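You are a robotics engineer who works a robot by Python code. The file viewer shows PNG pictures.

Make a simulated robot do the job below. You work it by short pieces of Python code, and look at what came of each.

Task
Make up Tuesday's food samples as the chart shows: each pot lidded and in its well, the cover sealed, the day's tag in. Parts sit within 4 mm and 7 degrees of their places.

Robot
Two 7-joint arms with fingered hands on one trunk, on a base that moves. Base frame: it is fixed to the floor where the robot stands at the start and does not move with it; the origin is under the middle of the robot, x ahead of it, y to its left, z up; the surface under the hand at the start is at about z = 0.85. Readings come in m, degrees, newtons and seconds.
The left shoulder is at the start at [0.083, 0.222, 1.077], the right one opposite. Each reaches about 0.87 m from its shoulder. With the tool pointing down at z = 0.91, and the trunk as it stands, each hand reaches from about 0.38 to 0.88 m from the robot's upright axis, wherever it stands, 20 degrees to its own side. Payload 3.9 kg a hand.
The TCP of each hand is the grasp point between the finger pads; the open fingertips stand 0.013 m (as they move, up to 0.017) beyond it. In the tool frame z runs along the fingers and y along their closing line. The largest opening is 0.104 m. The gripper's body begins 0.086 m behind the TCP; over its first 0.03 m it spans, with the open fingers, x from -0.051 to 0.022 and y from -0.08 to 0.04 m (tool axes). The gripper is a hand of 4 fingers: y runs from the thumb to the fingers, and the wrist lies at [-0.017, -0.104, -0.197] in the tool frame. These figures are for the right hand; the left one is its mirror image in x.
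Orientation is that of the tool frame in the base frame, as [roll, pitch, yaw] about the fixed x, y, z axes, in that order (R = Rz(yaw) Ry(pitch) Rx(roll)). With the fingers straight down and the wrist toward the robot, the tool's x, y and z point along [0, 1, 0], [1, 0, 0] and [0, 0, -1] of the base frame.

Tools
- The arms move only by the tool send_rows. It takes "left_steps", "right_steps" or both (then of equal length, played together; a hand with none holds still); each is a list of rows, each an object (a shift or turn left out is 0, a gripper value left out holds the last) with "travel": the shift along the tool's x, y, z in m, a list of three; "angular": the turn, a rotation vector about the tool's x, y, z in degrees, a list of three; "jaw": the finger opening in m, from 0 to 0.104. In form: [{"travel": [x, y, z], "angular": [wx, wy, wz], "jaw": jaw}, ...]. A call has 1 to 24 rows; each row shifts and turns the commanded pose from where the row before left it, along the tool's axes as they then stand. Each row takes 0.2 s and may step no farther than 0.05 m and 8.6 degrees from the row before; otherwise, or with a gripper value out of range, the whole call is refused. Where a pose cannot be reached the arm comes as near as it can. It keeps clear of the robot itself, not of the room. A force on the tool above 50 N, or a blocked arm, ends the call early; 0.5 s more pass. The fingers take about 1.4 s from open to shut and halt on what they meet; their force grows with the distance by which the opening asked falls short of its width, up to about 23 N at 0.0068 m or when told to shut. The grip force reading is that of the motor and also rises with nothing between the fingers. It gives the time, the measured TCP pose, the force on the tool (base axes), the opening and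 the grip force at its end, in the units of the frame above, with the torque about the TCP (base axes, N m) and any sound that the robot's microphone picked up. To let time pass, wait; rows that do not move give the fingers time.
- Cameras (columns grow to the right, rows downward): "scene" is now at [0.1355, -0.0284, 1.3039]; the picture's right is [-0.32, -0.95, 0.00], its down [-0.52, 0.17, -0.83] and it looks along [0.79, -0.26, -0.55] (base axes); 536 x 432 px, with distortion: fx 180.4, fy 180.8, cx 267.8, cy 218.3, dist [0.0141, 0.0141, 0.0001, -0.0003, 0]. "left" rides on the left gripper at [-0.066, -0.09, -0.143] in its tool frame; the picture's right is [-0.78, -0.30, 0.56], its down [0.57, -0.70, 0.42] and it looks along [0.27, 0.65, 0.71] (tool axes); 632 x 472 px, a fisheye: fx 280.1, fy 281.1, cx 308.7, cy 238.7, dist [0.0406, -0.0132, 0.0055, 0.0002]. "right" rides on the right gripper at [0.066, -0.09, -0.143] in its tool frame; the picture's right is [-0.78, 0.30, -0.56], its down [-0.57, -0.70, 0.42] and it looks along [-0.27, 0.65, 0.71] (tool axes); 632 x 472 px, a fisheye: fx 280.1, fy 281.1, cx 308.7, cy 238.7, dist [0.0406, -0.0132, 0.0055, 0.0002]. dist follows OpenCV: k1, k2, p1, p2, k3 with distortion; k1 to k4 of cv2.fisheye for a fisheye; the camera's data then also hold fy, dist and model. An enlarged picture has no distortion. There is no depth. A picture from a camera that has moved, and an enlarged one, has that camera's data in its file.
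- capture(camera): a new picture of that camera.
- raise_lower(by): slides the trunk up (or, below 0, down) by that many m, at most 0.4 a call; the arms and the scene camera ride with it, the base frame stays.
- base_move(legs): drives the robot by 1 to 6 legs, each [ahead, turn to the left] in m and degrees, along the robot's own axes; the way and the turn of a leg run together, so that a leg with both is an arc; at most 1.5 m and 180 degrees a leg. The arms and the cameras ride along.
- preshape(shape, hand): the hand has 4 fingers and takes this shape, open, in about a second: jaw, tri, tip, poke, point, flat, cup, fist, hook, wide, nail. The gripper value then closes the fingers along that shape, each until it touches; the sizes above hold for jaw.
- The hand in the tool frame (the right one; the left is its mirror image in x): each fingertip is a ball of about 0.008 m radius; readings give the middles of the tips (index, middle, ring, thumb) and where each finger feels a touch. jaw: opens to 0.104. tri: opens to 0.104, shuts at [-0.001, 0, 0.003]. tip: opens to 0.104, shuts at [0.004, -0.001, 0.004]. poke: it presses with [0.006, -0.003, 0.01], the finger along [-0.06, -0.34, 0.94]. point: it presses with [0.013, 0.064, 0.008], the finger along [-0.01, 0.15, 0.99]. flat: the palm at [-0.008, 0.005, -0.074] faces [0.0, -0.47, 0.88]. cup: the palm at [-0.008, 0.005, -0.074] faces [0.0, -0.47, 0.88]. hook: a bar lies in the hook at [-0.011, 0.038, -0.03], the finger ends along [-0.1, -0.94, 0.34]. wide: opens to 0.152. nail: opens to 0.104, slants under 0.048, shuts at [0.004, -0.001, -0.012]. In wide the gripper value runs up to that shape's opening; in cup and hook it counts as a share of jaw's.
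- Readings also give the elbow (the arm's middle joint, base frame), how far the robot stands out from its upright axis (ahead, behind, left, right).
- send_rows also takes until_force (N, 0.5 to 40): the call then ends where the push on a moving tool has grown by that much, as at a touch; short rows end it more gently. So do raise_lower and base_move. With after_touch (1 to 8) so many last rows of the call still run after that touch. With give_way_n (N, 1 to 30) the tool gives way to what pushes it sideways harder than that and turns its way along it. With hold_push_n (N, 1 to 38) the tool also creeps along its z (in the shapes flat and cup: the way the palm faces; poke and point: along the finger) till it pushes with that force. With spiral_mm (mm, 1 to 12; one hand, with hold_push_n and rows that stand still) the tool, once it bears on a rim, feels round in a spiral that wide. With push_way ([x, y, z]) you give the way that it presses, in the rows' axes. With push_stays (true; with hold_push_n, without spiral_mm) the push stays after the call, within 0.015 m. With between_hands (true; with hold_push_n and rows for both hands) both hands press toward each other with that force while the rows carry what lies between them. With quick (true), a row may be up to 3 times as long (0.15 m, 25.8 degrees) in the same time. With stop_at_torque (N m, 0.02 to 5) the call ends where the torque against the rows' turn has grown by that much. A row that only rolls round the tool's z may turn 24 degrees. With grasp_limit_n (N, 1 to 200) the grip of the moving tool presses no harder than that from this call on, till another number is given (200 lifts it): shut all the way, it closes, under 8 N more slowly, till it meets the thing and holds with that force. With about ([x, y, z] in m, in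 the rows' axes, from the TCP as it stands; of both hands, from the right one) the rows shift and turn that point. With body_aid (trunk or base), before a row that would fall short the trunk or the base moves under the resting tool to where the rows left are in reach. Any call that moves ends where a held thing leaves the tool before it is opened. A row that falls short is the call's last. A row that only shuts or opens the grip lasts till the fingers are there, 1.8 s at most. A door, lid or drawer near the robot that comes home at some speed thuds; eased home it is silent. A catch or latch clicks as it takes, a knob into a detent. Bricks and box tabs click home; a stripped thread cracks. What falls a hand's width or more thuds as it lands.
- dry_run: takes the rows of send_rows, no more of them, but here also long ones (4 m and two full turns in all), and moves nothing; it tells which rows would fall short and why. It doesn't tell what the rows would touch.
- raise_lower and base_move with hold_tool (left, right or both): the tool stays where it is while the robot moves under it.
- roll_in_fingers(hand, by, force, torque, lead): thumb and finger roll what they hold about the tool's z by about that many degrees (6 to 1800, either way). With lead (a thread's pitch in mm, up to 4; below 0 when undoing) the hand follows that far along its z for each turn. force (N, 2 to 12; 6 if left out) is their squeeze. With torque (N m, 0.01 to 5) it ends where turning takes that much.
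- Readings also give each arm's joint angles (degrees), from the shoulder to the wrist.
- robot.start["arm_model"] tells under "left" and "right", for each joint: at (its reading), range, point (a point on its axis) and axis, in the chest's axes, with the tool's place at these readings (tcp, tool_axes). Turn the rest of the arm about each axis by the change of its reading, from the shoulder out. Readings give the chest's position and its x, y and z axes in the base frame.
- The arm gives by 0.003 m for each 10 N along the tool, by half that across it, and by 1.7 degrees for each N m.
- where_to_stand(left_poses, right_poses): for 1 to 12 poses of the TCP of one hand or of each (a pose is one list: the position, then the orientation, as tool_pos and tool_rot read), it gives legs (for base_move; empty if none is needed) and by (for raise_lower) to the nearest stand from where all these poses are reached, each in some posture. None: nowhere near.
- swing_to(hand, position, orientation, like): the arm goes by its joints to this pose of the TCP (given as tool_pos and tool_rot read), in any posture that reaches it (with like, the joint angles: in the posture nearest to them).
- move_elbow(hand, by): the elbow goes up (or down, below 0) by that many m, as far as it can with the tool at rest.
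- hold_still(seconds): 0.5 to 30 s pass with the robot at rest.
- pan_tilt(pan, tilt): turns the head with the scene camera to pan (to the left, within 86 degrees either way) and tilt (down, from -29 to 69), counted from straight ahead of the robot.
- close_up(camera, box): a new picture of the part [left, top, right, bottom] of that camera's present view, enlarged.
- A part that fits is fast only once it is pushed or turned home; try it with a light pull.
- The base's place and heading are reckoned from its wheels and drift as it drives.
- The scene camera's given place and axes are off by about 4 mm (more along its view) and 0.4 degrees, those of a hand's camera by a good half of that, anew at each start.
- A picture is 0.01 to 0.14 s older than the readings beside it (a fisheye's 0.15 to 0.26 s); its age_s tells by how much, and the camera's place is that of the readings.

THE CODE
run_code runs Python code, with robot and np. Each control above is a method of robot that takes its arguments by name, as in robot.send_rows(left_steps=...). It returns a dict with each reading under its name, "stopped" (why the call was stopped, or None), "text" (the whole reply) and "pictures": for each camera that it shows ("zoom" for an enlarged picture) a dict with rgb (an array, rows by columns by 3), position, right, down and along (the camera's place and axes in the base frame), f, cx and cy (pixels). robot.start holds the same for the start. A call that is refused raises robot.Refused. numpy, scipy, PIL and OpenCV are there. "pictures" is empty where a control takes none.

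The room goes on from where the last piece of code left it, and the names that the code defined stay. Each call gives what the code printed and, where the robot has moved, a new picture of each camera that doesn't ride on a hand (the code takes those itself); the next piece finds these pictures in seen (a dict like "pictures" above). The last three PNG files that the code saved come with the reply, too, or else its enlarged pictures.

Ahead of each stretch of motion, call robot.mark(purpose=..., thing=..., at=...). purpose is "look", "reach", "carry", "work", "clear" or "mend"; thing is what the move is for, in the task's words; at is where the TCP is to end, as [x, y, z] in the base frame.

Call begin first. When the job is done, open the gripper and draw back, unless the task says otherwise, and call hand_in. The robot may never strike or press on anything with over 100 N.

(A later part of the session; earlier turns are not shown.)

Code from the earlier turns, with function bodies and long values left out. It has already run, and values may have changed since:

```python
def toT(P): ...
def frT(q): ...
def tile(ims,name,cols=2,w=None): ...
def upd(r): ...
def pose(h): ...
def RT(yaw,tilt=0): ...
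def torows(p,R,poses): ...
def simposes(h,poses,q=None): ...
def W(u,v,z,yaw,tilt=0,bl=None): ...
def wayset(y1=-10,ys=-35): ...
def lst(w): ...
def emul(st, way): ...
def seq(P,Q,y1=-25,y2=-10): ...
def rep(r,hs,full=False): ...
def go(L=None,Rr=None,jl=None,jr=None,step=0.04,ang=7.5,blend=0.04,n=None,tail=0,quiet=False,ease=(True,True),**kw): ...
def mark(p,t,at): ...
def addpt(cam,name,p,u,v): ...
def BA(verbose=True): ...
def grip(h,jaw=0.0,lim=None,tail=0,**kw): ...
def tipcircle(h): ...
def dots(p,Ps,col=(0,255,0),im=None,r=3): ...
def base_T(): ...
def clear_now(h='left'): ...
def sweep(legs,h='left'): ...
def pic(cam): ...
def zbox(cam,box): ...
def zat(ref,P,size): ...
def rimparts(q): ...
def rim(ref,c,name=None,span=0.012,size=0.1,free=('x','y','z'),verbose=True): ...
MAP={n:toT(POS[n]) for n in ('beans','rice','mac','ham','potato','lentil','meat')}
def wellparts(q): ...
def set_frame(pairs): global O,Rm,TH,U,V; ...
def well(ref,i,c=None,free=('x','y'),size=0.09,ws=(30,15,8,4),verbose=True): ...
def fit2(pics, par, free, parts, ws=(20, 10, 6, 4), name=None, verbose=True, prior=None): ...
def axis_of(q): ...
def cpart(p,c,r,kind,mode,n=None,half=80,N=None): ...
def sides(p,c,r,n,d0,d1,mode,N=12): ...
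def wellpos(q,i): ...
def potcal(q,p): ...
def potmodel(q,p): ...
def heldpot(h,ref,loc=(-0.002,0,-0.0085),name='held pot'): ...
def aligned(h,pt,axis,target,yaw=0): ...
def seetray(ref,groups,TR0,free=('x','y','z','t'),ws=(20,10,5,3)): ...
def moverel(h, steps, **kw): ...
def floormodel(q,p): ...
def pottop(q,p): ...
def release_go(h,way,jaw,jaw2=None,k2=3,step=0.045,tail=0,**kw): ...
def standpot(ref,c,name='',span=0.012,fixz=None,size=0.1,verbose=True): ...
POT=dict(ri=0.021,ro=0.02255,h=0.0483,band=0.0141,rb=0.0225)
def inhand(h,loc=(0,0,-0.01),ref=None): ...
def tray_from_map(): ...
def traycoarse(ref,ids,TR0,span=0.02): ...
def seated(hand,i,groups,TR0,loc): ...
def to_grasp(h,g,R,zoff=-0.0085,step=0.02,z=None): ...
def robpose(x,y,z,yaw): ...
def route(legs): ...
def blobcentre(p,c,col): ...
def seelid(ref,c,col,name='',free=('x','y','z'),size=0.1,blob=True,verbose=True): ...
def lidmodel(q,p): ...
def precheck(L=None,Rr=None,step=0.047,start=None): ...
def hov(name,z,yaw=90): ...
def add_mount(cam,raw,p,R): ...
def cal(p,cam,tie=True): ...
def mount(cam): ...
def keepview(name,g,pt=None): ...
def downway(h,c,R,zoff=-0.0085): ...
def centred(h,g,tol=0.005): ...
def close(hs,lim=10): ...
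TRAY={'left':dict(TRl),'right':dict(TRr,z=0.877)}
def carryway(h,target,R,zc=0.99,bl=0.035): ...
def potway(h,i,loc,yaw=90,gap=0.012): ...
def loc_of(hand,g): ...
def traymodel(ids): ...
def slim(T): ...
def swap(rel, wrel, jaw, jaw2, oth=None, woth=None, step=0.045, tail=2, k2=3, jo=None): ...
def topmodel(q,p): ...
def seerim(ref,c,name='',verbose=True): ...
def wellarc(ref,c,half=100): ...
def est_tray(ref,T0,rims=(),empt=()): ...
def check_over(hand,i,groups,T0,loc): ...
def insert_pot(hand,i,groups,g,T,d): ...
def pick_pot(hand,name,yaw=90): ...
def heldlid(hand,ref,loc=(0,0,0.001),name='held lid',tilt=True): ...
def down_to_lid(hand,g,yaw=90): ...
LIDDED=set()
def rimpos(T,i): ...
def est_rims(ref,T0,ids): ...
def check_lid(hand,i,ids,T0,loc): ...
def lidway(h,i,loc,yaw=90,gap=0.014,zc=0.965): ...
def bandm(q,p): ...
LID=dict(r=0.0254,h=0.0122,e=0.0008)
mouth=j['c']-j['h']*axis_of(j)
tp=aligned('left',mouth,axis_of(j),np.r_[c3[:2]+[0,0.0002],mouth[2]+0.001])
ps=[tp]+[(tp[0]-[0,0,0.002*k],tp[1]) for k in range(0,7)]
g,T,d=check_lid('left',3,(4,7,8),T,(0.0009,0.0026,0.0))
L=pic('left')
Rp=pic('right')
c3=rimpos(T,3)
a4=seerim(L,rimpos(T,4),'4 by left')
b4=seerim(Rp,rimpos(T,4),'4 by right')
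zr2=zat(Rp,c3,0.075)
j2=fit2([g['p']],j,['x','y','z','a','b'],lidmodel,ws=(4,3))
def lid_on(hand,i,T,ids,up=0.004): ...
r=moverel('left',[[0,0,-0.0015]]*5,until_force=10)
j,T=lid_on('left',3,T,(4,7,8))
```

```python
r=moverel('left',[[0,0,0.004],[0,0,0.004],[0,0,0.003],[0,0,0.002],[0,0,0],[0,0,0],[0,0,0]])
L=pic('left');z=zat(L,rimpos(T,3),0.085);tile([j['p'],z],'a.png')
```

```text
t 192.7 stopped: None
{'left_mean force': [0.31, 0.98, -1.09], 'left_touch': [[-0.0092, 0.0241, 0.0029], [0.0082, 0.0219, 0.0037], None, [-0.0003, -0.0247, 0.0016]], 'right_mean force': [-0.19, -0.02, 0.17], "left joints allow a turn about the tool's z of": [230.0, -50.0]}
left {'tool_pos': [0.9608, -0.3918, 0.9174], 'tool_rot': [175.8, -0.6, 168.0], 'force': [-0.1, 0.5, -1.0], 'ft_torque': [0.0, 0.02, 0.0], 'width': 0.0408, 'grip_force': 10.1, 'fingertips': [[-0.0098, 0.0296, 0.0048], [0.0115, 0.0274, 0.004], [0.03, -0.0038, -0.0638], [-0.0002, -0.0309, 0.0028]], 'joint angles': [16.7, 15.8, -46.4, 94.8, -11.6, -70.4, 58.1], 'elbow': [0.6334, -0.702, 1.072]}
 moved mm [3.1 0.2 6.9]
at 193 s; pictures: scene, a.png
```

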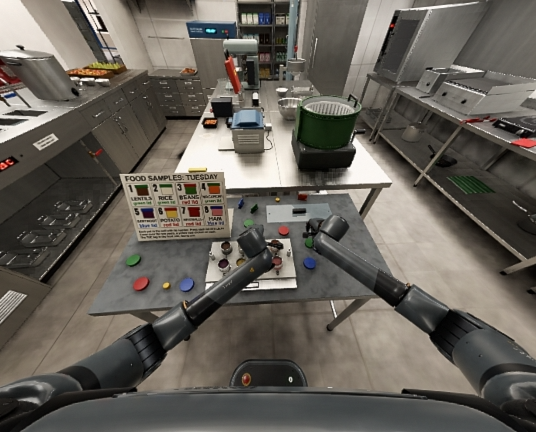

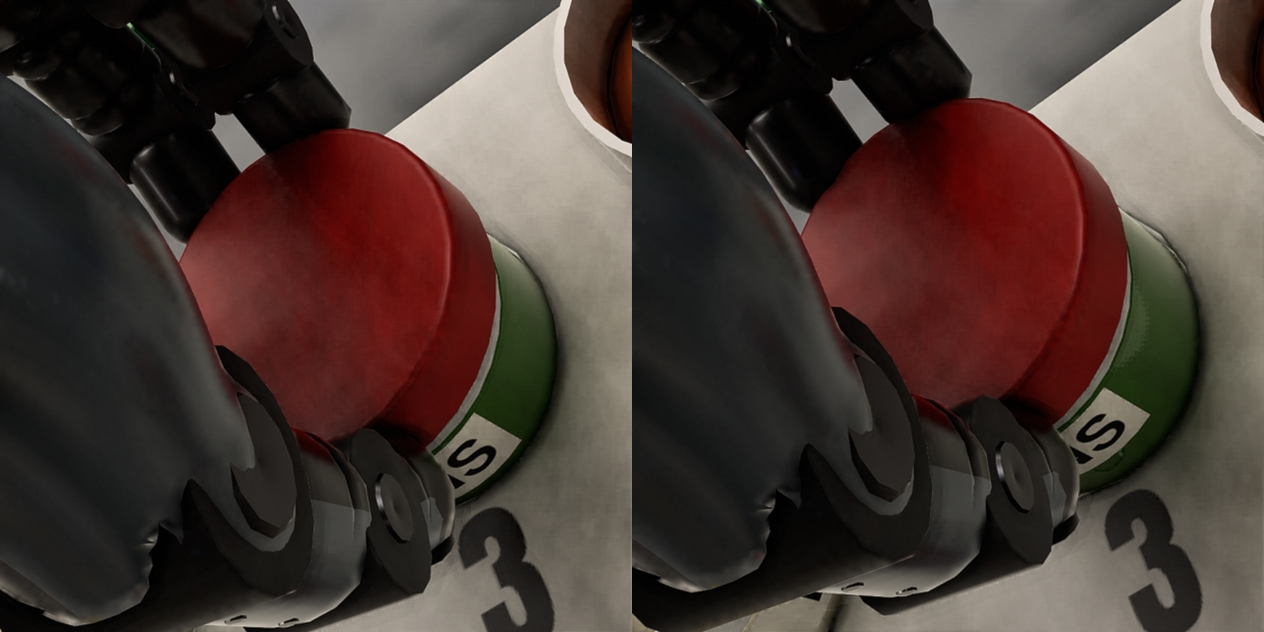

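```python
r=moverel('left',[[0,0,-0.004],[0,0,-0.003],[0,0,-0.002]],until_force=3)
LIDDED.add(3);LIDUP=0.004;TRAY['left']=slim(T)
def heldlid(hand,ref,loc=(0,0,0.001),name='held lid',tilt=True,zs=0.0007):
    p,R=pose(hand);c=p+R@np.array(loc);z=zat(ref,c-[0,0,0.004],0.085);best=None;n0=-R[:,2];a0,b0=n0[0]/n0[2],n0[1]/n0[2]
    for d in ((0,0),(0.003,0),(-0.003,0),(0,0.003),(0,-0.003)):
        g=fit2([z],dict(LID,x=c[0]+d[0],y=c[1]+d[1],z=c[2],a=a0,b=b0),['x','y'],lidmodel,ws=(25,12),verbose=False)
        g=fit2([z],g,['x','y','z']+(['a','b'] if tilt else []),lidmodel,ws=(10,6,4,3),verbose=False,prior={'z':(c[2],zs)})
        if best is None or g['n']>best['n']:best=g
    g=best;g['p']=z;g['bot']=g['c']-g['h']*axis_of(g);g['loc']=R.T@(g['c']-p)
    print(name,'top',g['c'],'in tool mm',np.round(g['loc']*1000,1),'tilt',np.round(np.degrees([g['a'],g['b']]),1),'n',g['n']);return g
def pick_lid(hand,name,yaw=90):
    ref=pic(hand);g=seelid(ref,frT([*MAP[name][:2],0.8605]),name[0],name);print(' vs map',np.round((toT(g['c'])-MAP[name])[:2]*1000,1))
    if g['n']<75 or abs(g['z']-0.8605)>0.005: tile([ref,g['ims'][0]],'c.png');return None
    mark('reach',{'R':'red','G':'green','B':'blue'}[name[0]]+' lid',g['c'])
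    r=down_to_lid(hand,g,yaw);p,R=pose(hand)
    g2=heldlid(hand,pic(hand),(0,0,0.001),tilt=False,zs=0.002)
    if not r['stopped'] or p[2]>0.867 or np.hypot(*g2['loc'][:2])>0.006 or g2['n']<50:
        tile([g['ims'][0],g2['ims'][0]],'c.png');print('not closing');return None
    r=close([hand]);g3=heldlid(hand,pic(hand),(0,0.001,0.001),tilt=False,zs=0.002);tile([g['ims'][0],g3['ims'][0]],'c.png')
    return g3['loc'] if 0.037<r[hand+'_width']<0.052 else None
loc=pick_lid('right','G2')
```

```text
t 194.1 stopped: stopped in row 3 (left hand): the force on the tool changed by as much as was asked; the commanded pose now lies on the row's line, as far along as the tool got
{'left_touch': [[-0.0083, 0.024, 0.0043], [0.0092, 0.0218, 0.0038], None, [0.0, -0.0251, 0.0018]], "left joints allow a turn about the tool's z of": [230.0, -50.0], 'stopped in row 3 (left hand)': "the force on the tool changed by as much as was asked; the commanded pose now lies on the row's line, as far along as the tool got"}
left {'tool_pos': [0.958, -0.3914, 0.9109], 'tool_rot': [175.7, -0.5, 168.0], 'force': [1.9, 2.1, 1.3], 'ft_torque': [0.07, -0.03, 0.04], 'width': 0.0411, 'grip_force': 10.3, 'fingertips': [[-0.0098, 0.0296, 0.0048], [0.0115, 0.0274, 0.004], [0.03, -0.0038, -0.0638], [0.0013, -0.0309, 0.0026]], 'joint angles': [16.4, 15.7, -46.6, 94.0, -12.1, -69.5, 58.5], 'elbow': [0.6382, -0.7027, 1.075]}
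 moved mm [-2.8  0.4 -6.5]
G2 {'x': 1.1988, 'y': -0.4056, 'z': 0.8593, 'inl': 0.9381, 'n': 106.0}
 vs map [ 1.3 -1. ]
t 196.4 stopped: stopped in row 6 (right hand): the force on the tool changed by as much as was asked; the commanded pose now lies on the row's line, as far along as the tool got
{'left_touch': [[-0.0091, 0.0238, 0.0034], [0.0085, 0.0225, 0.0031], None, [-0.0012, -0.0253, 0.0017]], "right joints allow a turn about the tool's z of": [120.0, -100.0], 'stopped in row 6 (right hand)': "the force on the tool changed by as much as was asked; the commanded pose now lies on the row's line, as far along as the tool got"}
right {'tool_pos': [1.1971, -0.4049, 0.8625], 'tool_rot': [180.0, -0.1, 167.8], 'force': [0.5, -0.5, 0.1], 'ft_torque': [-0.03, 0.02, 0.02], 'width': 0.0713, 'grip_force': 0.0, 'fingertips': [[0.0117, 0.0425, 0.0035], [-0.0113, 0.044, 0.0038], [-0.0294, -0.0076, -0.0544], [0.0, -0.0439, 0.0031]], 'joint angles': [20.6, 36.3, -44.8, 87.6, 13.2, -51.1, 49.4], 'elbow': [1.2667, -0.8479, 1.1195]}
held lid top [ 1.1988 -0.4046  0.8577] in tool mm [-1.6  0.6  4.8] tilt [ 0.1 -0. ] n 88
t 198.3 stopped: None
{'left_mean force': [-0.03, 1.3, 0.25], 'left_touch': [[-0.0092, 0.0244, 0.0034], [0.0092, 0.0225, 0.0025], None, [-0.0005, -0.0253, 0.0021]], 'right_mean force': [0.18, 0.12, 0.22], 'right_touch': [[0.0071, 0.023, 0.0045], [-0.0079, 0.022, 0.0038], None, [-0.0005, -0.0257, 0.0032]], "right joints allow a turn about the tool's z of": [120.0, -100.0]}
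right {'tool_pos': [1.1967, -0.4048, 0.8626], 'tool_rot': [180.0, -0.1, 167.8], 'force': [0.1, -0.2, 0.5], 'ft_torque': [0.0, 0.0, 0.02], 'width': 0.0427, 'grip_force': 9.9, 'fingertips': [[0.0092, 0.0281, 0.0044], [-0.0109, 0.0268, 0.0041], [-0.0301, -0.0065, -0.0583], [0.0003, -0.0324, 0.0033]], 'joint angles': [20.6, 36.2, -44.8, 87.5, 13.2, -51.1, 49.4], 'elbow': [1.2668, -0.8455, 1.1212]}
held lid top [ 1.1975 -0.4032  0.8598] in tool mm [-0.4  1.8  2.8] tilt [ 0.1 -0. ] n 69
at 198 s; pictures: scene, c.png
```

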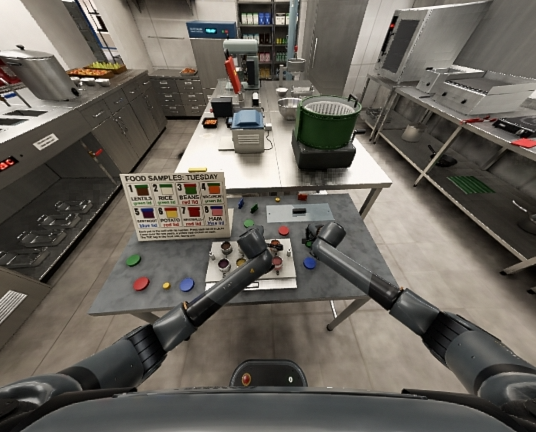

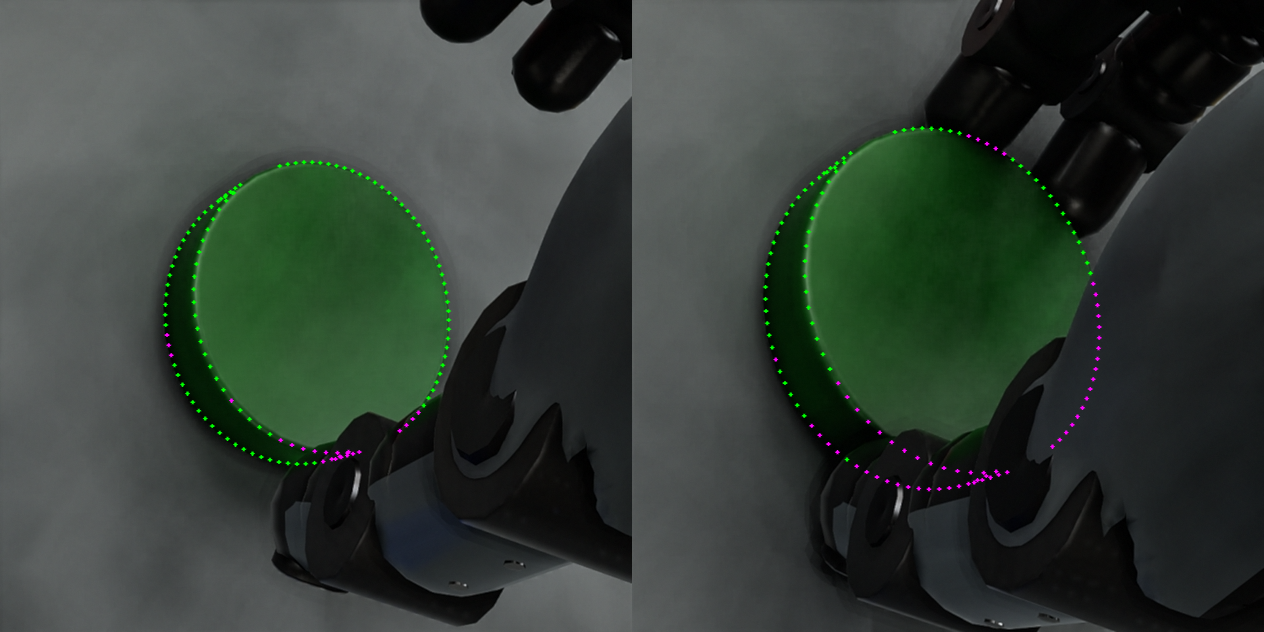

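```python
locR=loc.copy()
wl=carryway('left',*hov('G1',0.90),zc=0.97,bl=0.025);wr=lidway('right',4,locR,gap=0.012)
mark('carry','green lid on the macaroni pot',np.r_[rimpos(TRAY['right'],4)[:2],0.911])
if precheck(wl,wr):
    r=swap('left',wl,0.058,0.07,'right',wr)
    g,T,d=check_lid('right',4,(7,8,2),TRAY['right'],locR)
    tile([pic('left'),pic('right')],'b.png')
```

```text
check: 16 rows; every row is in reach ; arms apart 0.064 chart 0.055
t 203.3 stopped: None
{'left_mean force': [-0.06, -0.08, -0.16], 'right_mean force': [-0.06, 0.17, -0.95], 'right_touch': [[0.0081, 0.0231, 0.0048], [-0.0091, 0.0211, 0.0047], None, [-0.0001, -0.026, 0.0035]], "left joints allow a turn about the tool's z of": [50.0, -140.0], "right joints allow a turn about the tool's z of": [90.0, -160.0]}
left {'tool_pos': [0.4315, -0.299, 0.9008], 'tool_rot': [179.5, 0.1, 167.5], 'force': [-0.5, 0.0, 0.7], 'ft_torque': [-0.01, -0.05, 0.0], 'width': 0.0714, 'grip_force': 0.0, 'fingertips': [[-0.0116, 0.0433, 0.0043], [0.0111, 0.0432, 0.0039], [0.0293, -0.0069, -0.0538], [0.0009, -0.0439, 0.0024]], 'joint angles': [-1.5, 54.9, -2.4, 79.6, 60.8, -43.6, -8.1], 'elbow': [0.4355, -0.7392, 1.1718]}
right {'tool_pos': [1.0286, -0.4053, 0.9356], 'tool_rot': [180.0, -0.1, 167.7], 'force': [-0.5, 0.2, -0.5], 'ft_torque': [-0.03, 0.0, -0.01], 'width': 0.0415, 'grip_force': 10.0, 'fingertips': [[0.0092, 0.0281, 0.0044], [-0.0109, 0.0259, 0.0043], [-0.0301, -0.0053, -0.0644], [-0.0008, -0.0319, 0.0031]], 'joint angles': [27.5, 24.6, -54.1, 97.7, 4.4, -73.1, 61.8], 'elbow': [1.2143, -0.7992, 1.1078]}
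 rows 17 left off mm [-0.3 -0.3  0.8]
 rows 17 right off mm [ 0.5 -0.6  2.3]
held lid top [ 1.0287 -0.4045  0.9338] in tool mm [0.1 0.8 1.8] tilt [-0.8  0.8] n 70
 pot 7 [1.2 1.9 0.2] 135 
 pot 8 [1.5 1.7 0.3] 135 
 pot 2 [1.4 2.1 0.3] 129 
 own edge says [0.6 0.  0. ] 34
rim - lid mouth mm [  1.7   3.5 -13.8]
at 203 s; pictures: scene, a.png, b.png
```

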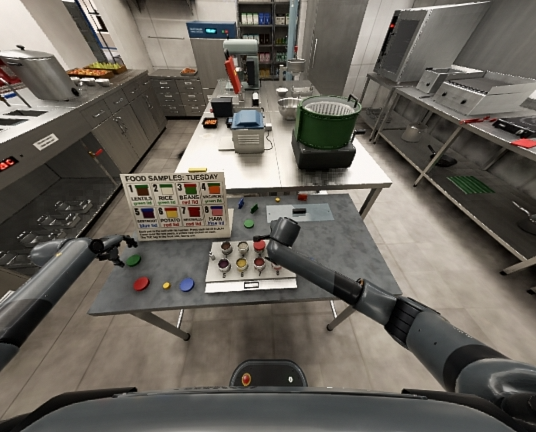

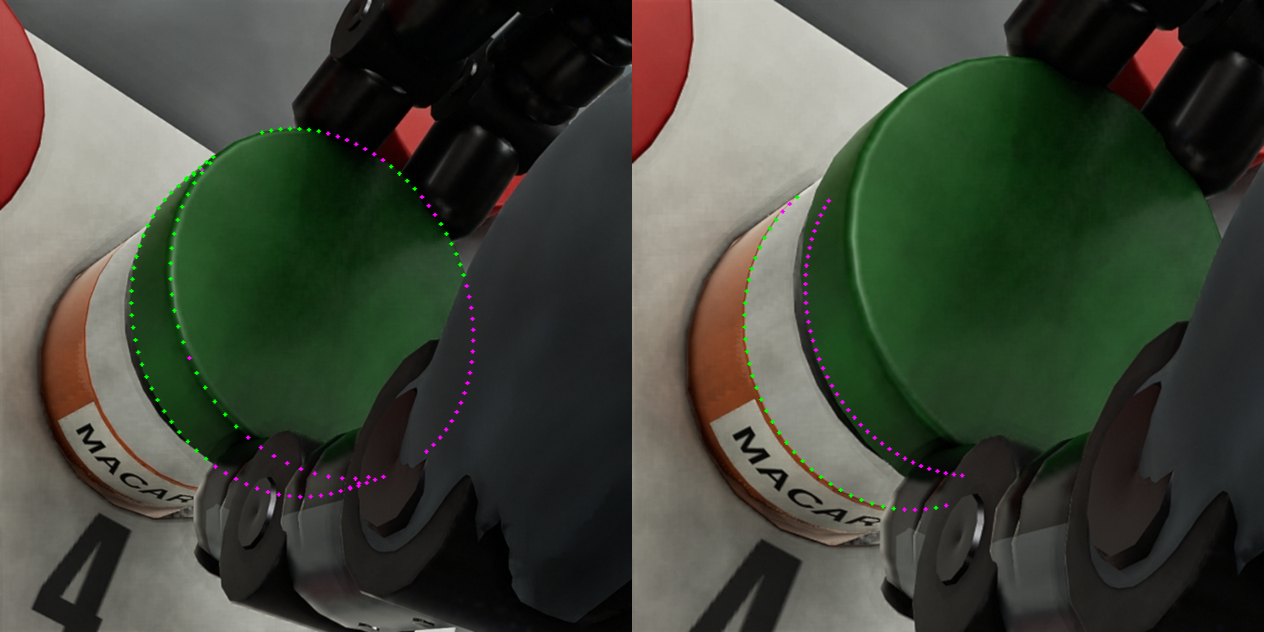

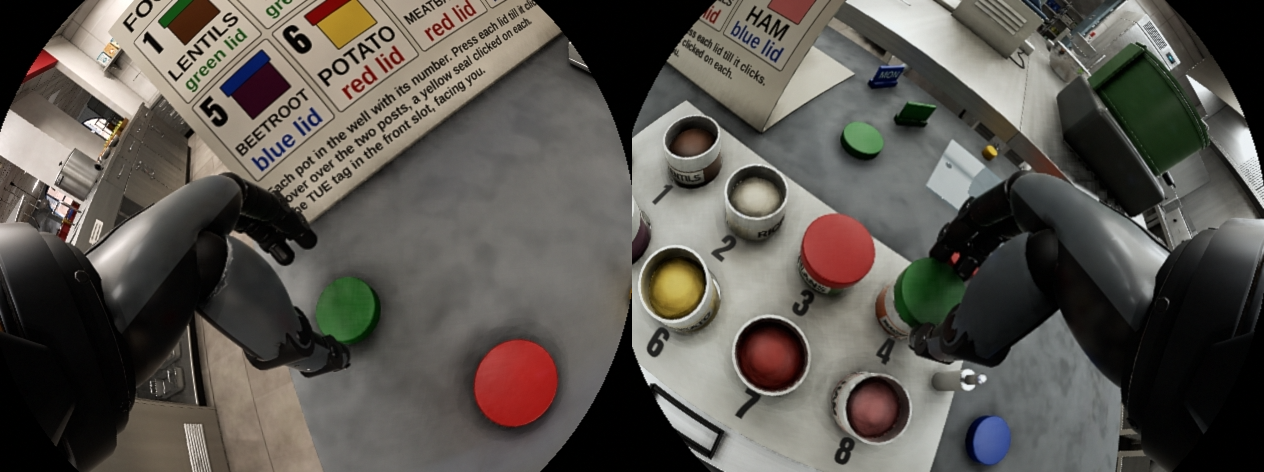

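```python
def check_lid(hand,i,ids,T0,loc):
    ref=pic(hand);g=heldlid(hand,ref,loc,zs=0.00008);T=est_rims(ref,T0,ids);c=rimpos(T,i);z=zat(ref,c,0.075)
    def m(q,p):
        c=np.array([q['x'],q['y'],q['z']]);return [cpart(p,c-[0,0,POT['band']],POT['ro'],'near','out_dark',None,75,40)]
    a=fit2([z],dict(x=c[0],y=c[1],z=c[2]),['x','y'],m,ws=(10,5,3),verbose=False);e=a['c']-c;print(' own edge says',np.round(e*1000,1),a['n'])
    if a['n']>25 and np.linalg.norm(e)<0.002: c=c+0.6*e
    d=c-g['bot'];print('rim - lid mouth mm',np.round(d*1000,1))
    tile([g['ims'][0],a['ims'][0]],'a.png');return g,T,d
def put_lid(hand,i,ids,T,loc,g=None,d=None):
    key='L' if hand=='left' else 'Rr'
    if g is None: g,T,d=check_lid(hand,i,ids,T,loc)
    if g['n']<50 or np.hypot(*d[:2])>0.008: print('unsure');return False,T
    if np.hypot(*d[:2])>0.0008:
        k=0.6 if np.degrees(np.hypot(g['a'],g['b']))>1.2 else 0
        tp=aligned(hand,g['bot'],np.array([g['a']*k,g['b']*k,1])/np.linalg.norm([g['a']*k,g['b']*k,1]),g['bot']+d*[0.85,0.85,1]+[0,0,0.004])
        go(**{key:[tp]},step=0.006,tail=2,quiet=True)
        g,T,d=check_lid(hand,i,ids,T,loc)
    if g['n']<50 or np.hypot(*d[:2])>0.003: print('unsure');return False,T
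    mark('work','lid on pot %d'%i,pose(hand)[0]+d-[0,0,0.008])
    n=int(np.ceil((-d[2]+0.008+0.006)/0.003))
    r=moverel(hand,[[d[0]*0.85,d[1]*0.85,-0.001]]+[[0,0,-0.003]]*n,until_force=5)
    j,T=lid_on(hand,i,T,ids,0.004 if r.get('heard') else 0.011);tile(j['ims'],'b.png',1)
    return 'snap' in str(r.get('heard')),T
ok,T=put_lid('right',4,(7,8,2),T,locR);print(ok)
```

```text
held lid top [ 1.029  -0.4041  0.9328] in tool mm [-0.2  1.3  2.8] tilt [-0.6  0.2] n 67
 pot 7 [-0.1 -0.  -0.1] 135 
 pot 8 [ 0.1 -0.2  0.1] 135 
 pot 2 [0.  0.2 0. ] 129 
 own edge says [ 0.5 -0.   0. ] 34
rim - lid mouth mm [  1.4   2.9 -12.8]
 rows 4 right off mm [ 0.6 -1.7  0.6] deg [ 0.  -0.   0.1]
held lid top [ 1.0305 -0.4035  0.9246] in tool mm [0.1 1.  2.8] tilt [-1.  -0.3] n 68
 pot 7 [-0.7 -0.5 -1.1] 135 
 pot 8 [-0.4 -0.6 -0.9] 135 
 pot 2 [-0.7 -0.3 -1. ] 131 
 own edge says [0.4 0.1 0. ] 32
rim - lid mouth mm [-0.8  1.9 -5.6]
t 206.3 stopped: stopped in row 8 (right hand): the force on the tool changed by as much as was asked; the commanded pose now lies on the row's line, as far along as the tool got
{'right_touch': [[0.0075, 0.0236, 0.005], [-0.0081, 0.0216, 0.0041], None, [-0.0003, -0.0263, 0.0027]], "right joints allow a turn about the tool's z of": [90.0, -140.0], 'heard': 'snap', 'stopped in row 8 (right hand)': "the force on the tool changed by as much as was asked; the commanded pose now lies on the row's line, as far along as the tool got"}
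right {'tool_pos': [1.029, -0.4033, 0.9128], 'tool_rot': [180.0, -0.1, 167.7], 'force': [0.6, 0.2, 0.5], 'ft_torque': [0.06, 0.0, 0.01], 'width': 0.04, 'grip_force': 10.3, 'fingertips': [[0.0092, 0.0281, 0.0044], [-0.0109, 0.0259, 0.0039], [-0.0305, -0.0043, -0.0637], [-0.0001, -0.0322, 0.0028]], 'joint angles': [26.9, 23.7, -54.8, 93.9, 3.1, -69.7, 62.3], 'elbow': [1.2097, -0.8011, 1.1065]}
 moved mm [ -1.4   1.2 -14.6]
 pot 7 [-0.9 -1.1  0. ] 135 
 pot 8 [-0.6 -1.4  0.2] 135 
 pot 2 [-0.7 -0.9 -0. ] 132 
lid top over rim mm [0.4 0.  4.1] tilt [ 1.  -0.5] n 67
True
at 206 s; pictures: scene, a.png, b.png
```

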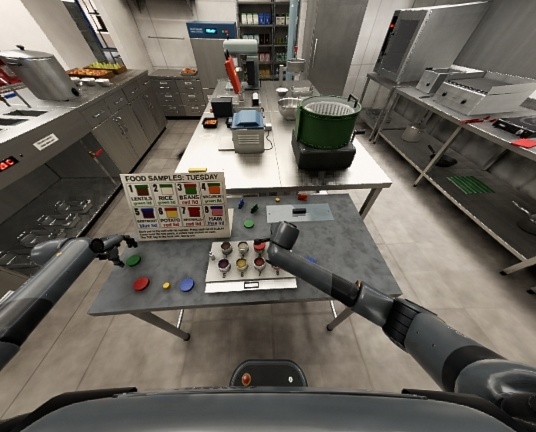

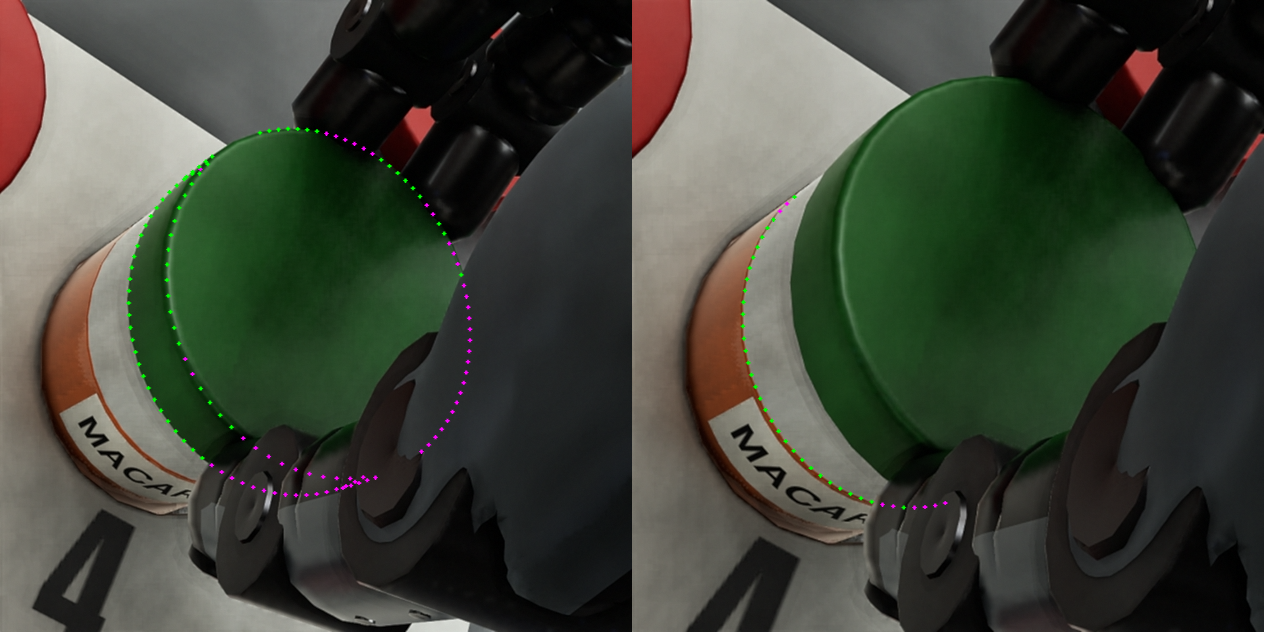

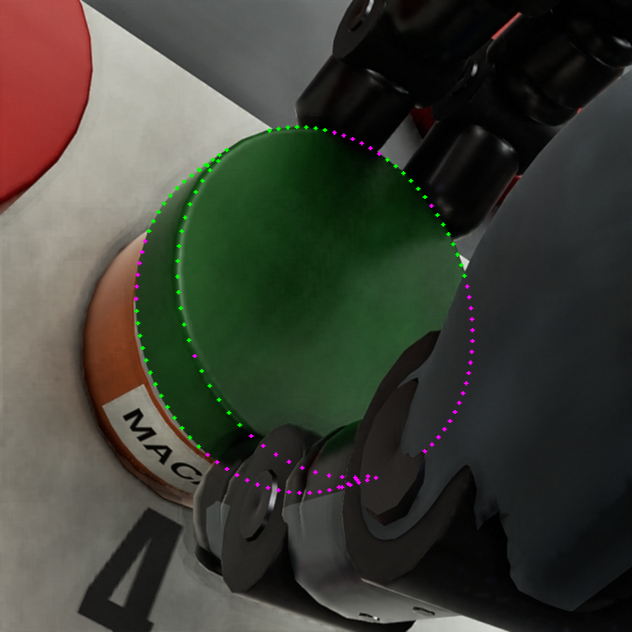

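```python
LIDDED.add(4);TRAY['right']=slim(T)
locL=pick_lid('left','G1')
if locL is not None:
    wr=carryway('right',*hov('B2',0.90),zc=0.97,bl=0.025);wl=lidway('left',1,locL,gap=0.012)
    mark('carry','green lid on the lentils pot',np.r_[rimpos(TRAY['left'],1)[:2],0.911])
    if precheck(wl,wr):
        r=swap('right',wr,0.058,0.07,'left',wl)
        ok,T=put_lid('left',1,(2,5,6),TRAY['left'],locL);print(ok)
```

```text
G1 {'x': 0.4322, 'y': -0.2995, 'z': 0.8606, 'inl': 0.9766, 'n': 125.0}
 vs map [ 0.6 -0.7]
t 208.7 stopped: stopped in row 6 (left hand): the force on the tool changed by as much as was asked; the commanded pose now lies on the row's line, as far along as the tool got
{'left_touch': [None, [0.0116, 0.0422, 0.0128], None, None], 'right_touch': [[0.0086, 0.0227, 0.0037], [-0.0085, 0.0208, 0.0039], None, [-0.0002, -0.0253, 0.0031]], "left joints allow a turn about the tool's z of": [40.0, -130.0], 'stopped in row 6 (left hand)': "the force on the tool changed by as much as was asked; the commanded pose now lies on the row's line, as far along as the tool got"}
left {'tool_pos': [0.4316, -0.2973, 0.863], 'tool_rot': [-180.0, 0.0, 167.7], 'force': [-0.4, 0.2, 0.5], 'ft_torque': [0.04, 0.01, 0.0], 'width': 0.0712, 'grip_force': 0.2, 'fingertips': [[-0.0116, 0.0433, 0.0043], [0.0111, 0.0432, 0.0039], [0.0293, -0.0069, -0.0538], [0.0009, -0.0439, 0.0024]], 'joint angles': [1.6, 51.8, -5.3, 72.9, 61.0, -40.5, -11.9], 'elbow': [0.4519, -0.7266, 1.1606]}
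held lid top [ 0.4321 -0.2977  0.8606] in tool mm [-0.6 -0.3  2.4] tilt [0. 0.] n 92
t 210.2 stopped: None
{'left_mean force': [0.13, 0.14, 0.43], 'left_touch': [None, [0.0084, 0.0214, 0.0067], None, [-0.0019, -0.0277, 0.0029]], 'right_mean force': [0.36, 0.04, 0.98], 'right_touch': [[0.0075, 0.0229, 0.0057], [-0.008, 0.0209, 0.0039], None, [-0.0006, -0.0256, 0.0024]], "left joints allow a turn about the tool's z of": [40.0, -130.0]}
left {'tool_pos': [0.4316, -0.2971, 0.863], 'tool_rot': [-179.9, 0.0, 167.7], 'force': [0.1, -0.2, 1.3], 'ft_torque': [0.0, 0.01, -0.01], 'width': 0.0445, 'grip_force': 8.4, 'fingertips': [[-0.0091, 0.029, 0.0033], [0.0108, 0.0258, 0.0051], [0.0293, -0.0069, -0.0538], [-0.0003, -0.0343, 0.0034]], 'joint angles': [1.6, 51.9, -5.3, 72.9, 61.0, -40.6, -11.9], 'elbow': [0.4519, -0.7266, 1.1606]}
held lid top [ 0.4329 -0.2955  0.8608] in tool mm [-0.9  1.8  2.2] tilt [0.  0.1] n 80
check: 13 rows; every row is in reach ; arms apart 0.177 chart 0.044
t 214.7 stopped: None
{'left_mean force': [-0.12, 0.04, -0.21], 'left_touch': [[-0.0089, 0.0228, 0.0039], [0.0075, 0.0214, 0.0043], None, [-0.0008, -0.0264, 0.0034]], 'right_mean force': [-0.22, 0.46, 0.36], "left joints allow a turn about the tool's z of": [220.0, -100.0], "right joints allow a turn about the tool's z of": [100.0, -230.0]}
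right {'tool_pos': [1.1527, -0.4973, 0.8997], 'tool_rot': [180.0, -0.1, 167.8], 'force': [0.3, -0.1, 0.2], 'ft_torque': [-0.01, 0.01, 0.04], 'width': 0.07, 'grip_force': 0.1, 'fingertips': [[0.0105, 0.0433, 0.004], [-0.0104, 0.0422, 0.0038], [-0.0301, -0.0069, -0.0541], [-0.0005, -0.0436, 0.0033]], 'joint angles': [6.9, 43.3, -44.1, 112.3, 5.0, -61.2, 56.0], 'elbow': [1.2841, -0.9218, 1.1228]}
left {'tool_pos': [0.8174, -0.3632, 0.9319], 'tool_rot': [-179.9, -0.1, 167.7], 'force': [0.8, 1.5, 0.2], 'ft_torque': [0.0, 0.0, 0.0], 'width': 0.0416, 'grip_force': 9.9, 'fingertips': [[-0.0091, 0.029, 0.0033], [0.0108, 0.0258, 0.0051], [0.0295, -0.0054, -0.0636], [0.0002, -0.0324, 0.0031]], 'joint angles': [8.2, 31.0, -32.0, 107.6, 5.7, -68.6, 44.3], 'elbow': [0.5492, -0.7211, 1.0905]}
 rows 14 right off mm [-1.7  0.4 -0.3]
 rows 14 left off mm [ 0.4 -2.2 -0.8]
held lid top [ 0.8193 -0.3616  0.9297] in tool mm [-1.5  2.   2.2] tilt [-0.4  0.3] n 73
 pot 2 [ 4.4  0.8 -1.1] 131 
 pot 5 [ 4.1  0.8 -1.6] 135 
 pot 6 [ 4.4  0.9 -1.9] 130 
 own edge says [-0.1 -0.   0. ] 36
rim - lid mouth mm [  3.1   3.  -11.1]
 rows 4 left off mm [-0.4  0.8 -0.5] deg [-0.02 -0.1  -0.1 ]
held lid top [ 0.8216 -0.3581  0.9221] in tool mm [-1.5  2.1  2.2] tilt [-0.4  0.3] n 71
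 pot 2 [-2.1  0.2  0.2] 132 
 pot 5 [-2.5  0.3 -0.4] 135 
 pot 6 [-2.2  0.3 -0.5] 123 
 own edge says [-0.   0.1  0. ] 29
rim - lid mouth mm [-1.3 -0.1 -3.7]
t 217.2 stopped: stopped in row 6 (left hand): the force on the tool changed by as much as was asked; the commanded pose now lies on the row's line, as far along as the tool got
{'left_touch': [[-0.0092, 0.0228, 0.0039], [0.0077, 0.02, 0.0031], None, [-0.0016, -0.0262, 0.0033]], "left joints allow a turn about the tool's z of": [220.0, -110.0], 'stopped in row 6 (left hand)': "the force on the tool changed by as much as was asked; the commanded pose now lies on the row's line, as far along as the tool got"}
left {'tool_pos': [0.8183, -0.3597, 0.9178], 'tool_rot': [179.9, 0.0, 167.6], 'force': [-0.2, 0.3, 0.8], 'ft_torque': [-0.03, -0.03, -0.03], 'width': 0.0416, 'grip_force': 10.2, 'fingertips': [[-0.0091, 0.029, 0.0033], [0.0114, 0.0257, 0.0031], [0.0295, -0.0054, -0.0636], [0.0002, -0.0324, 0.0031]], 'joint angles': [8.2, 30.2, -32.7, 105.1, 4.6, -66.2, 44.6], 'elbow': [0.5501, -0.7184, 1.0905]}
 moved mm [-1.4  0.1 -6.5]
 pot 2 [0.7 0.3 0.7] 134 
 pot 5 [0.2 0.3 0.6] 135 
 pot 6 [0.5 0.3 0.4] 126 
lid top over rim mm [-0.7 -0.2  9.6] tilt [-2.8 -0.5] n 73
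False
at 217 s; pictures: scene, c.png, a.png, b.png
```

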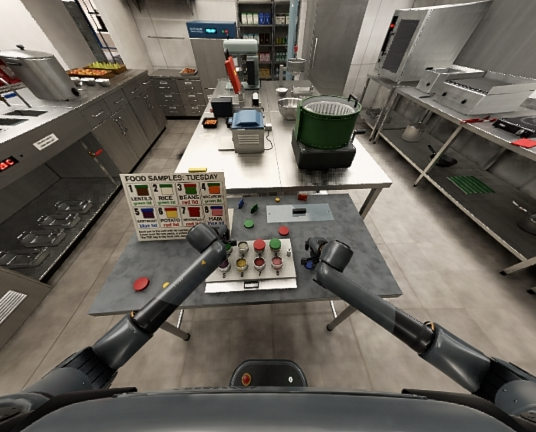

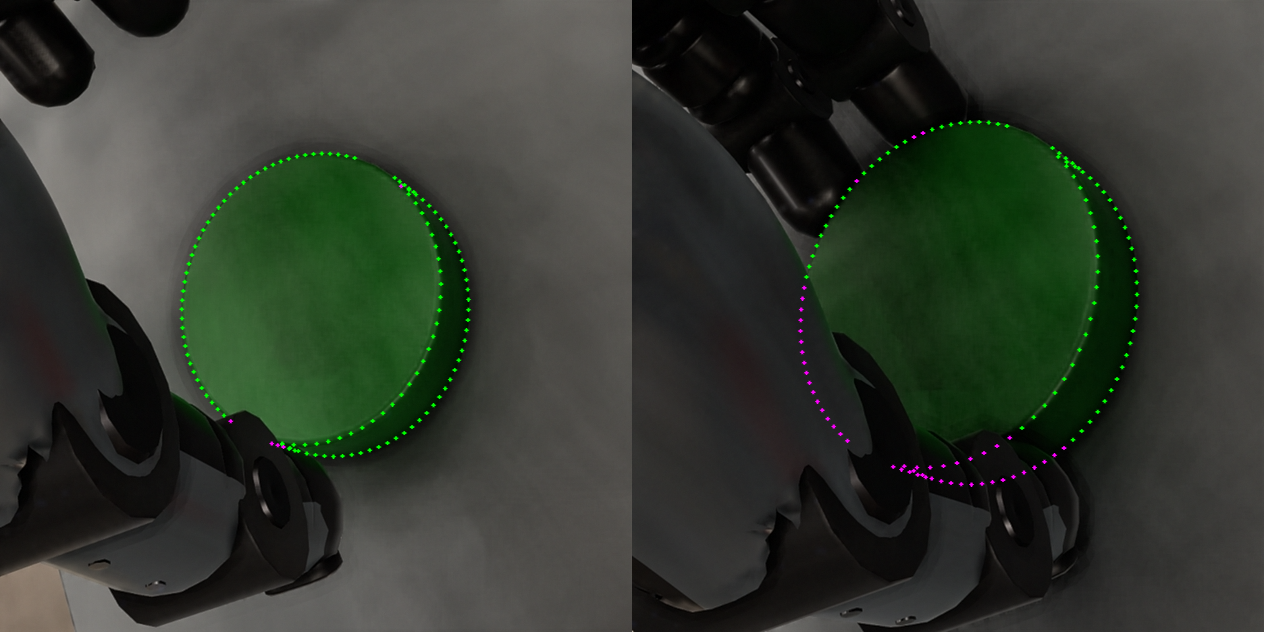

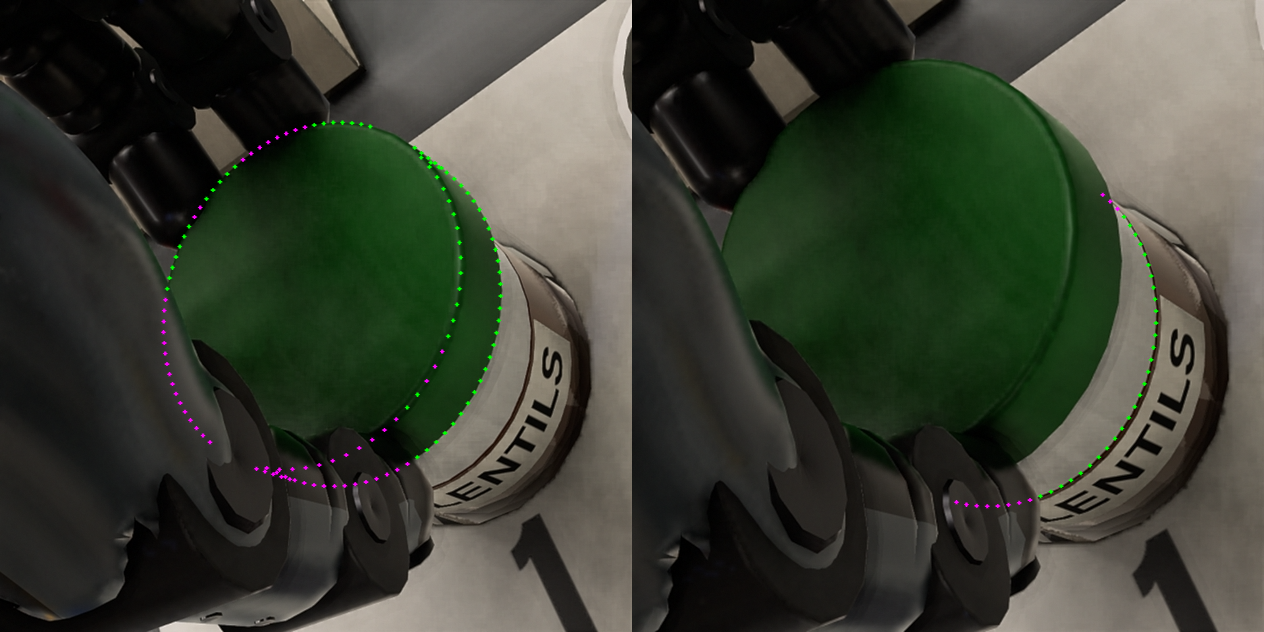

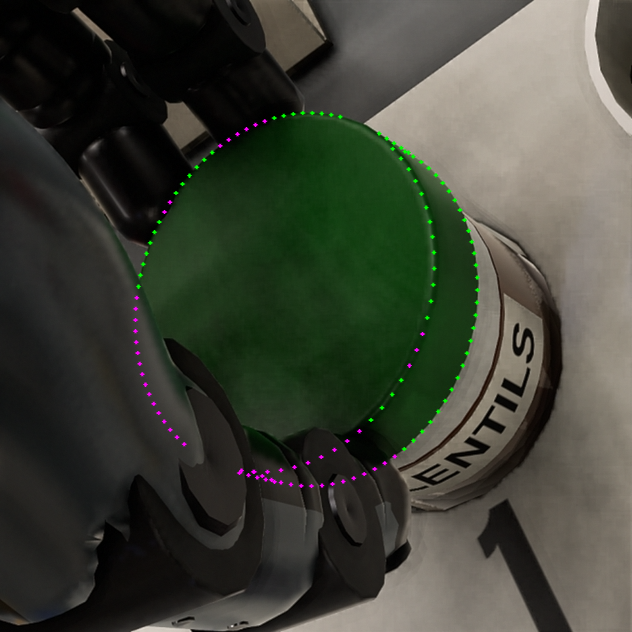

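```python
def retry_lid(hand,i,ids,T,k=0.7,extra=0.0006,force=7):
    j,T=lid_on(hand,i,T,ids,0.010);c=rimpos(T,i);mouth=j['c']-j['h']*axis_of(j);t=np.array([j['a'],j['b']])
    sh=(c-mouth)[:2]*0.7-extra*t/max(np.linalg.norm(t),1e-6)*(np.degrees(np.linalg.norm(t))>1.5);print('shift',sh*1000)
    ax=np.r_[t*k,1];tp=aligned(hand,mouth,ax/np.linalg.norm(ax),mouth+np.r_[sh,0.0005])
    n=int(np.ceil((j['c'][2]-c[2]-0.004+0.009)/0.0025))
    ps=[tp]+[(tp[0]-[0,0,0.0025*m],tp[1]) for m in range(1,n+1)]
    r=upd(robot.send_rows(**{hand+'_steps':torows(*pose(hand),ps)},until_force=force));rep(r,[hand])
    j,T=lid_on(hand,i,T,ids,0.004 if r.get('heard') else 0.010);tile(j['ims'],'b.png',1)
    return 'snap' in str(r.get('heard')),T
ok,T=retry_lid('left',1,(2,5,6),T);print(ok)
```

```text
pot 2 [ 0.2 -0.1  0.3] 133 
 pot 5 [-0.3  0.  -0. ] 135 
 pot 6 [ 0.  -0.  -0.2] 124 
lid top over rim mm [-0.7 -0.2  9.7] tilt [-2.7 -0.5] n 74
shift [0.6568 0.1925]
t 219.2 stopped: stopped in row 7 (left hand): the force on the tool changed by as much as was asked; the commanded pose now lies on the row's line, as far along as the tool got
{'left_touch': [[-0.009, 0.0233, 0.0032], [0.0071, 0.0196, 0.0038], None, [-0.001, -0.0267, 0.0031]], "left joints allow a turn about the tool's z of": [220.0, -120.0], 'heard': 'snap', 'stopped in row 7 (left hand)': "the force on the tool changed by as much as was asked; the commanded pose now lies on the row's line, as far along as the tool got"}
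left {'tool_pos': [0.8193, -0.3592, 0.9117], 'tool_rot': [-179.4, -1.8, 167.6], 'force': [0.1, 1.3, 2.4], 'ft_torque': [-0.01, 0.01, 0.0], 'width': 0.0415, 'grip_force': 10.7, 'fingertips': [[-0.0094, 0.0281, 0.0043], [0.0114, 0.0257, 0.0031], [0.0295, -0.0054, -0.0636], [0.0002, -0.0324, 0.0031]], 'joint angles': [9.2, 29.5, -33.8, 103.3, 3.5, -67.2, 44.6], 'elbow': [0.5557, -0.7189, 1.091]}
 pot 2 [-0.1 -0.1  0.5] 135 
 pot 5 [-0.6 -0.   0. ] 135 
 pot 6 [-0.2  0.7 -3.2] 105 
lid top over rim mm [ 0.5 -0.2  4.9] tilt [-0.8 -0.2] n 78
True
at 219 s; pictures: scene, b.png
```

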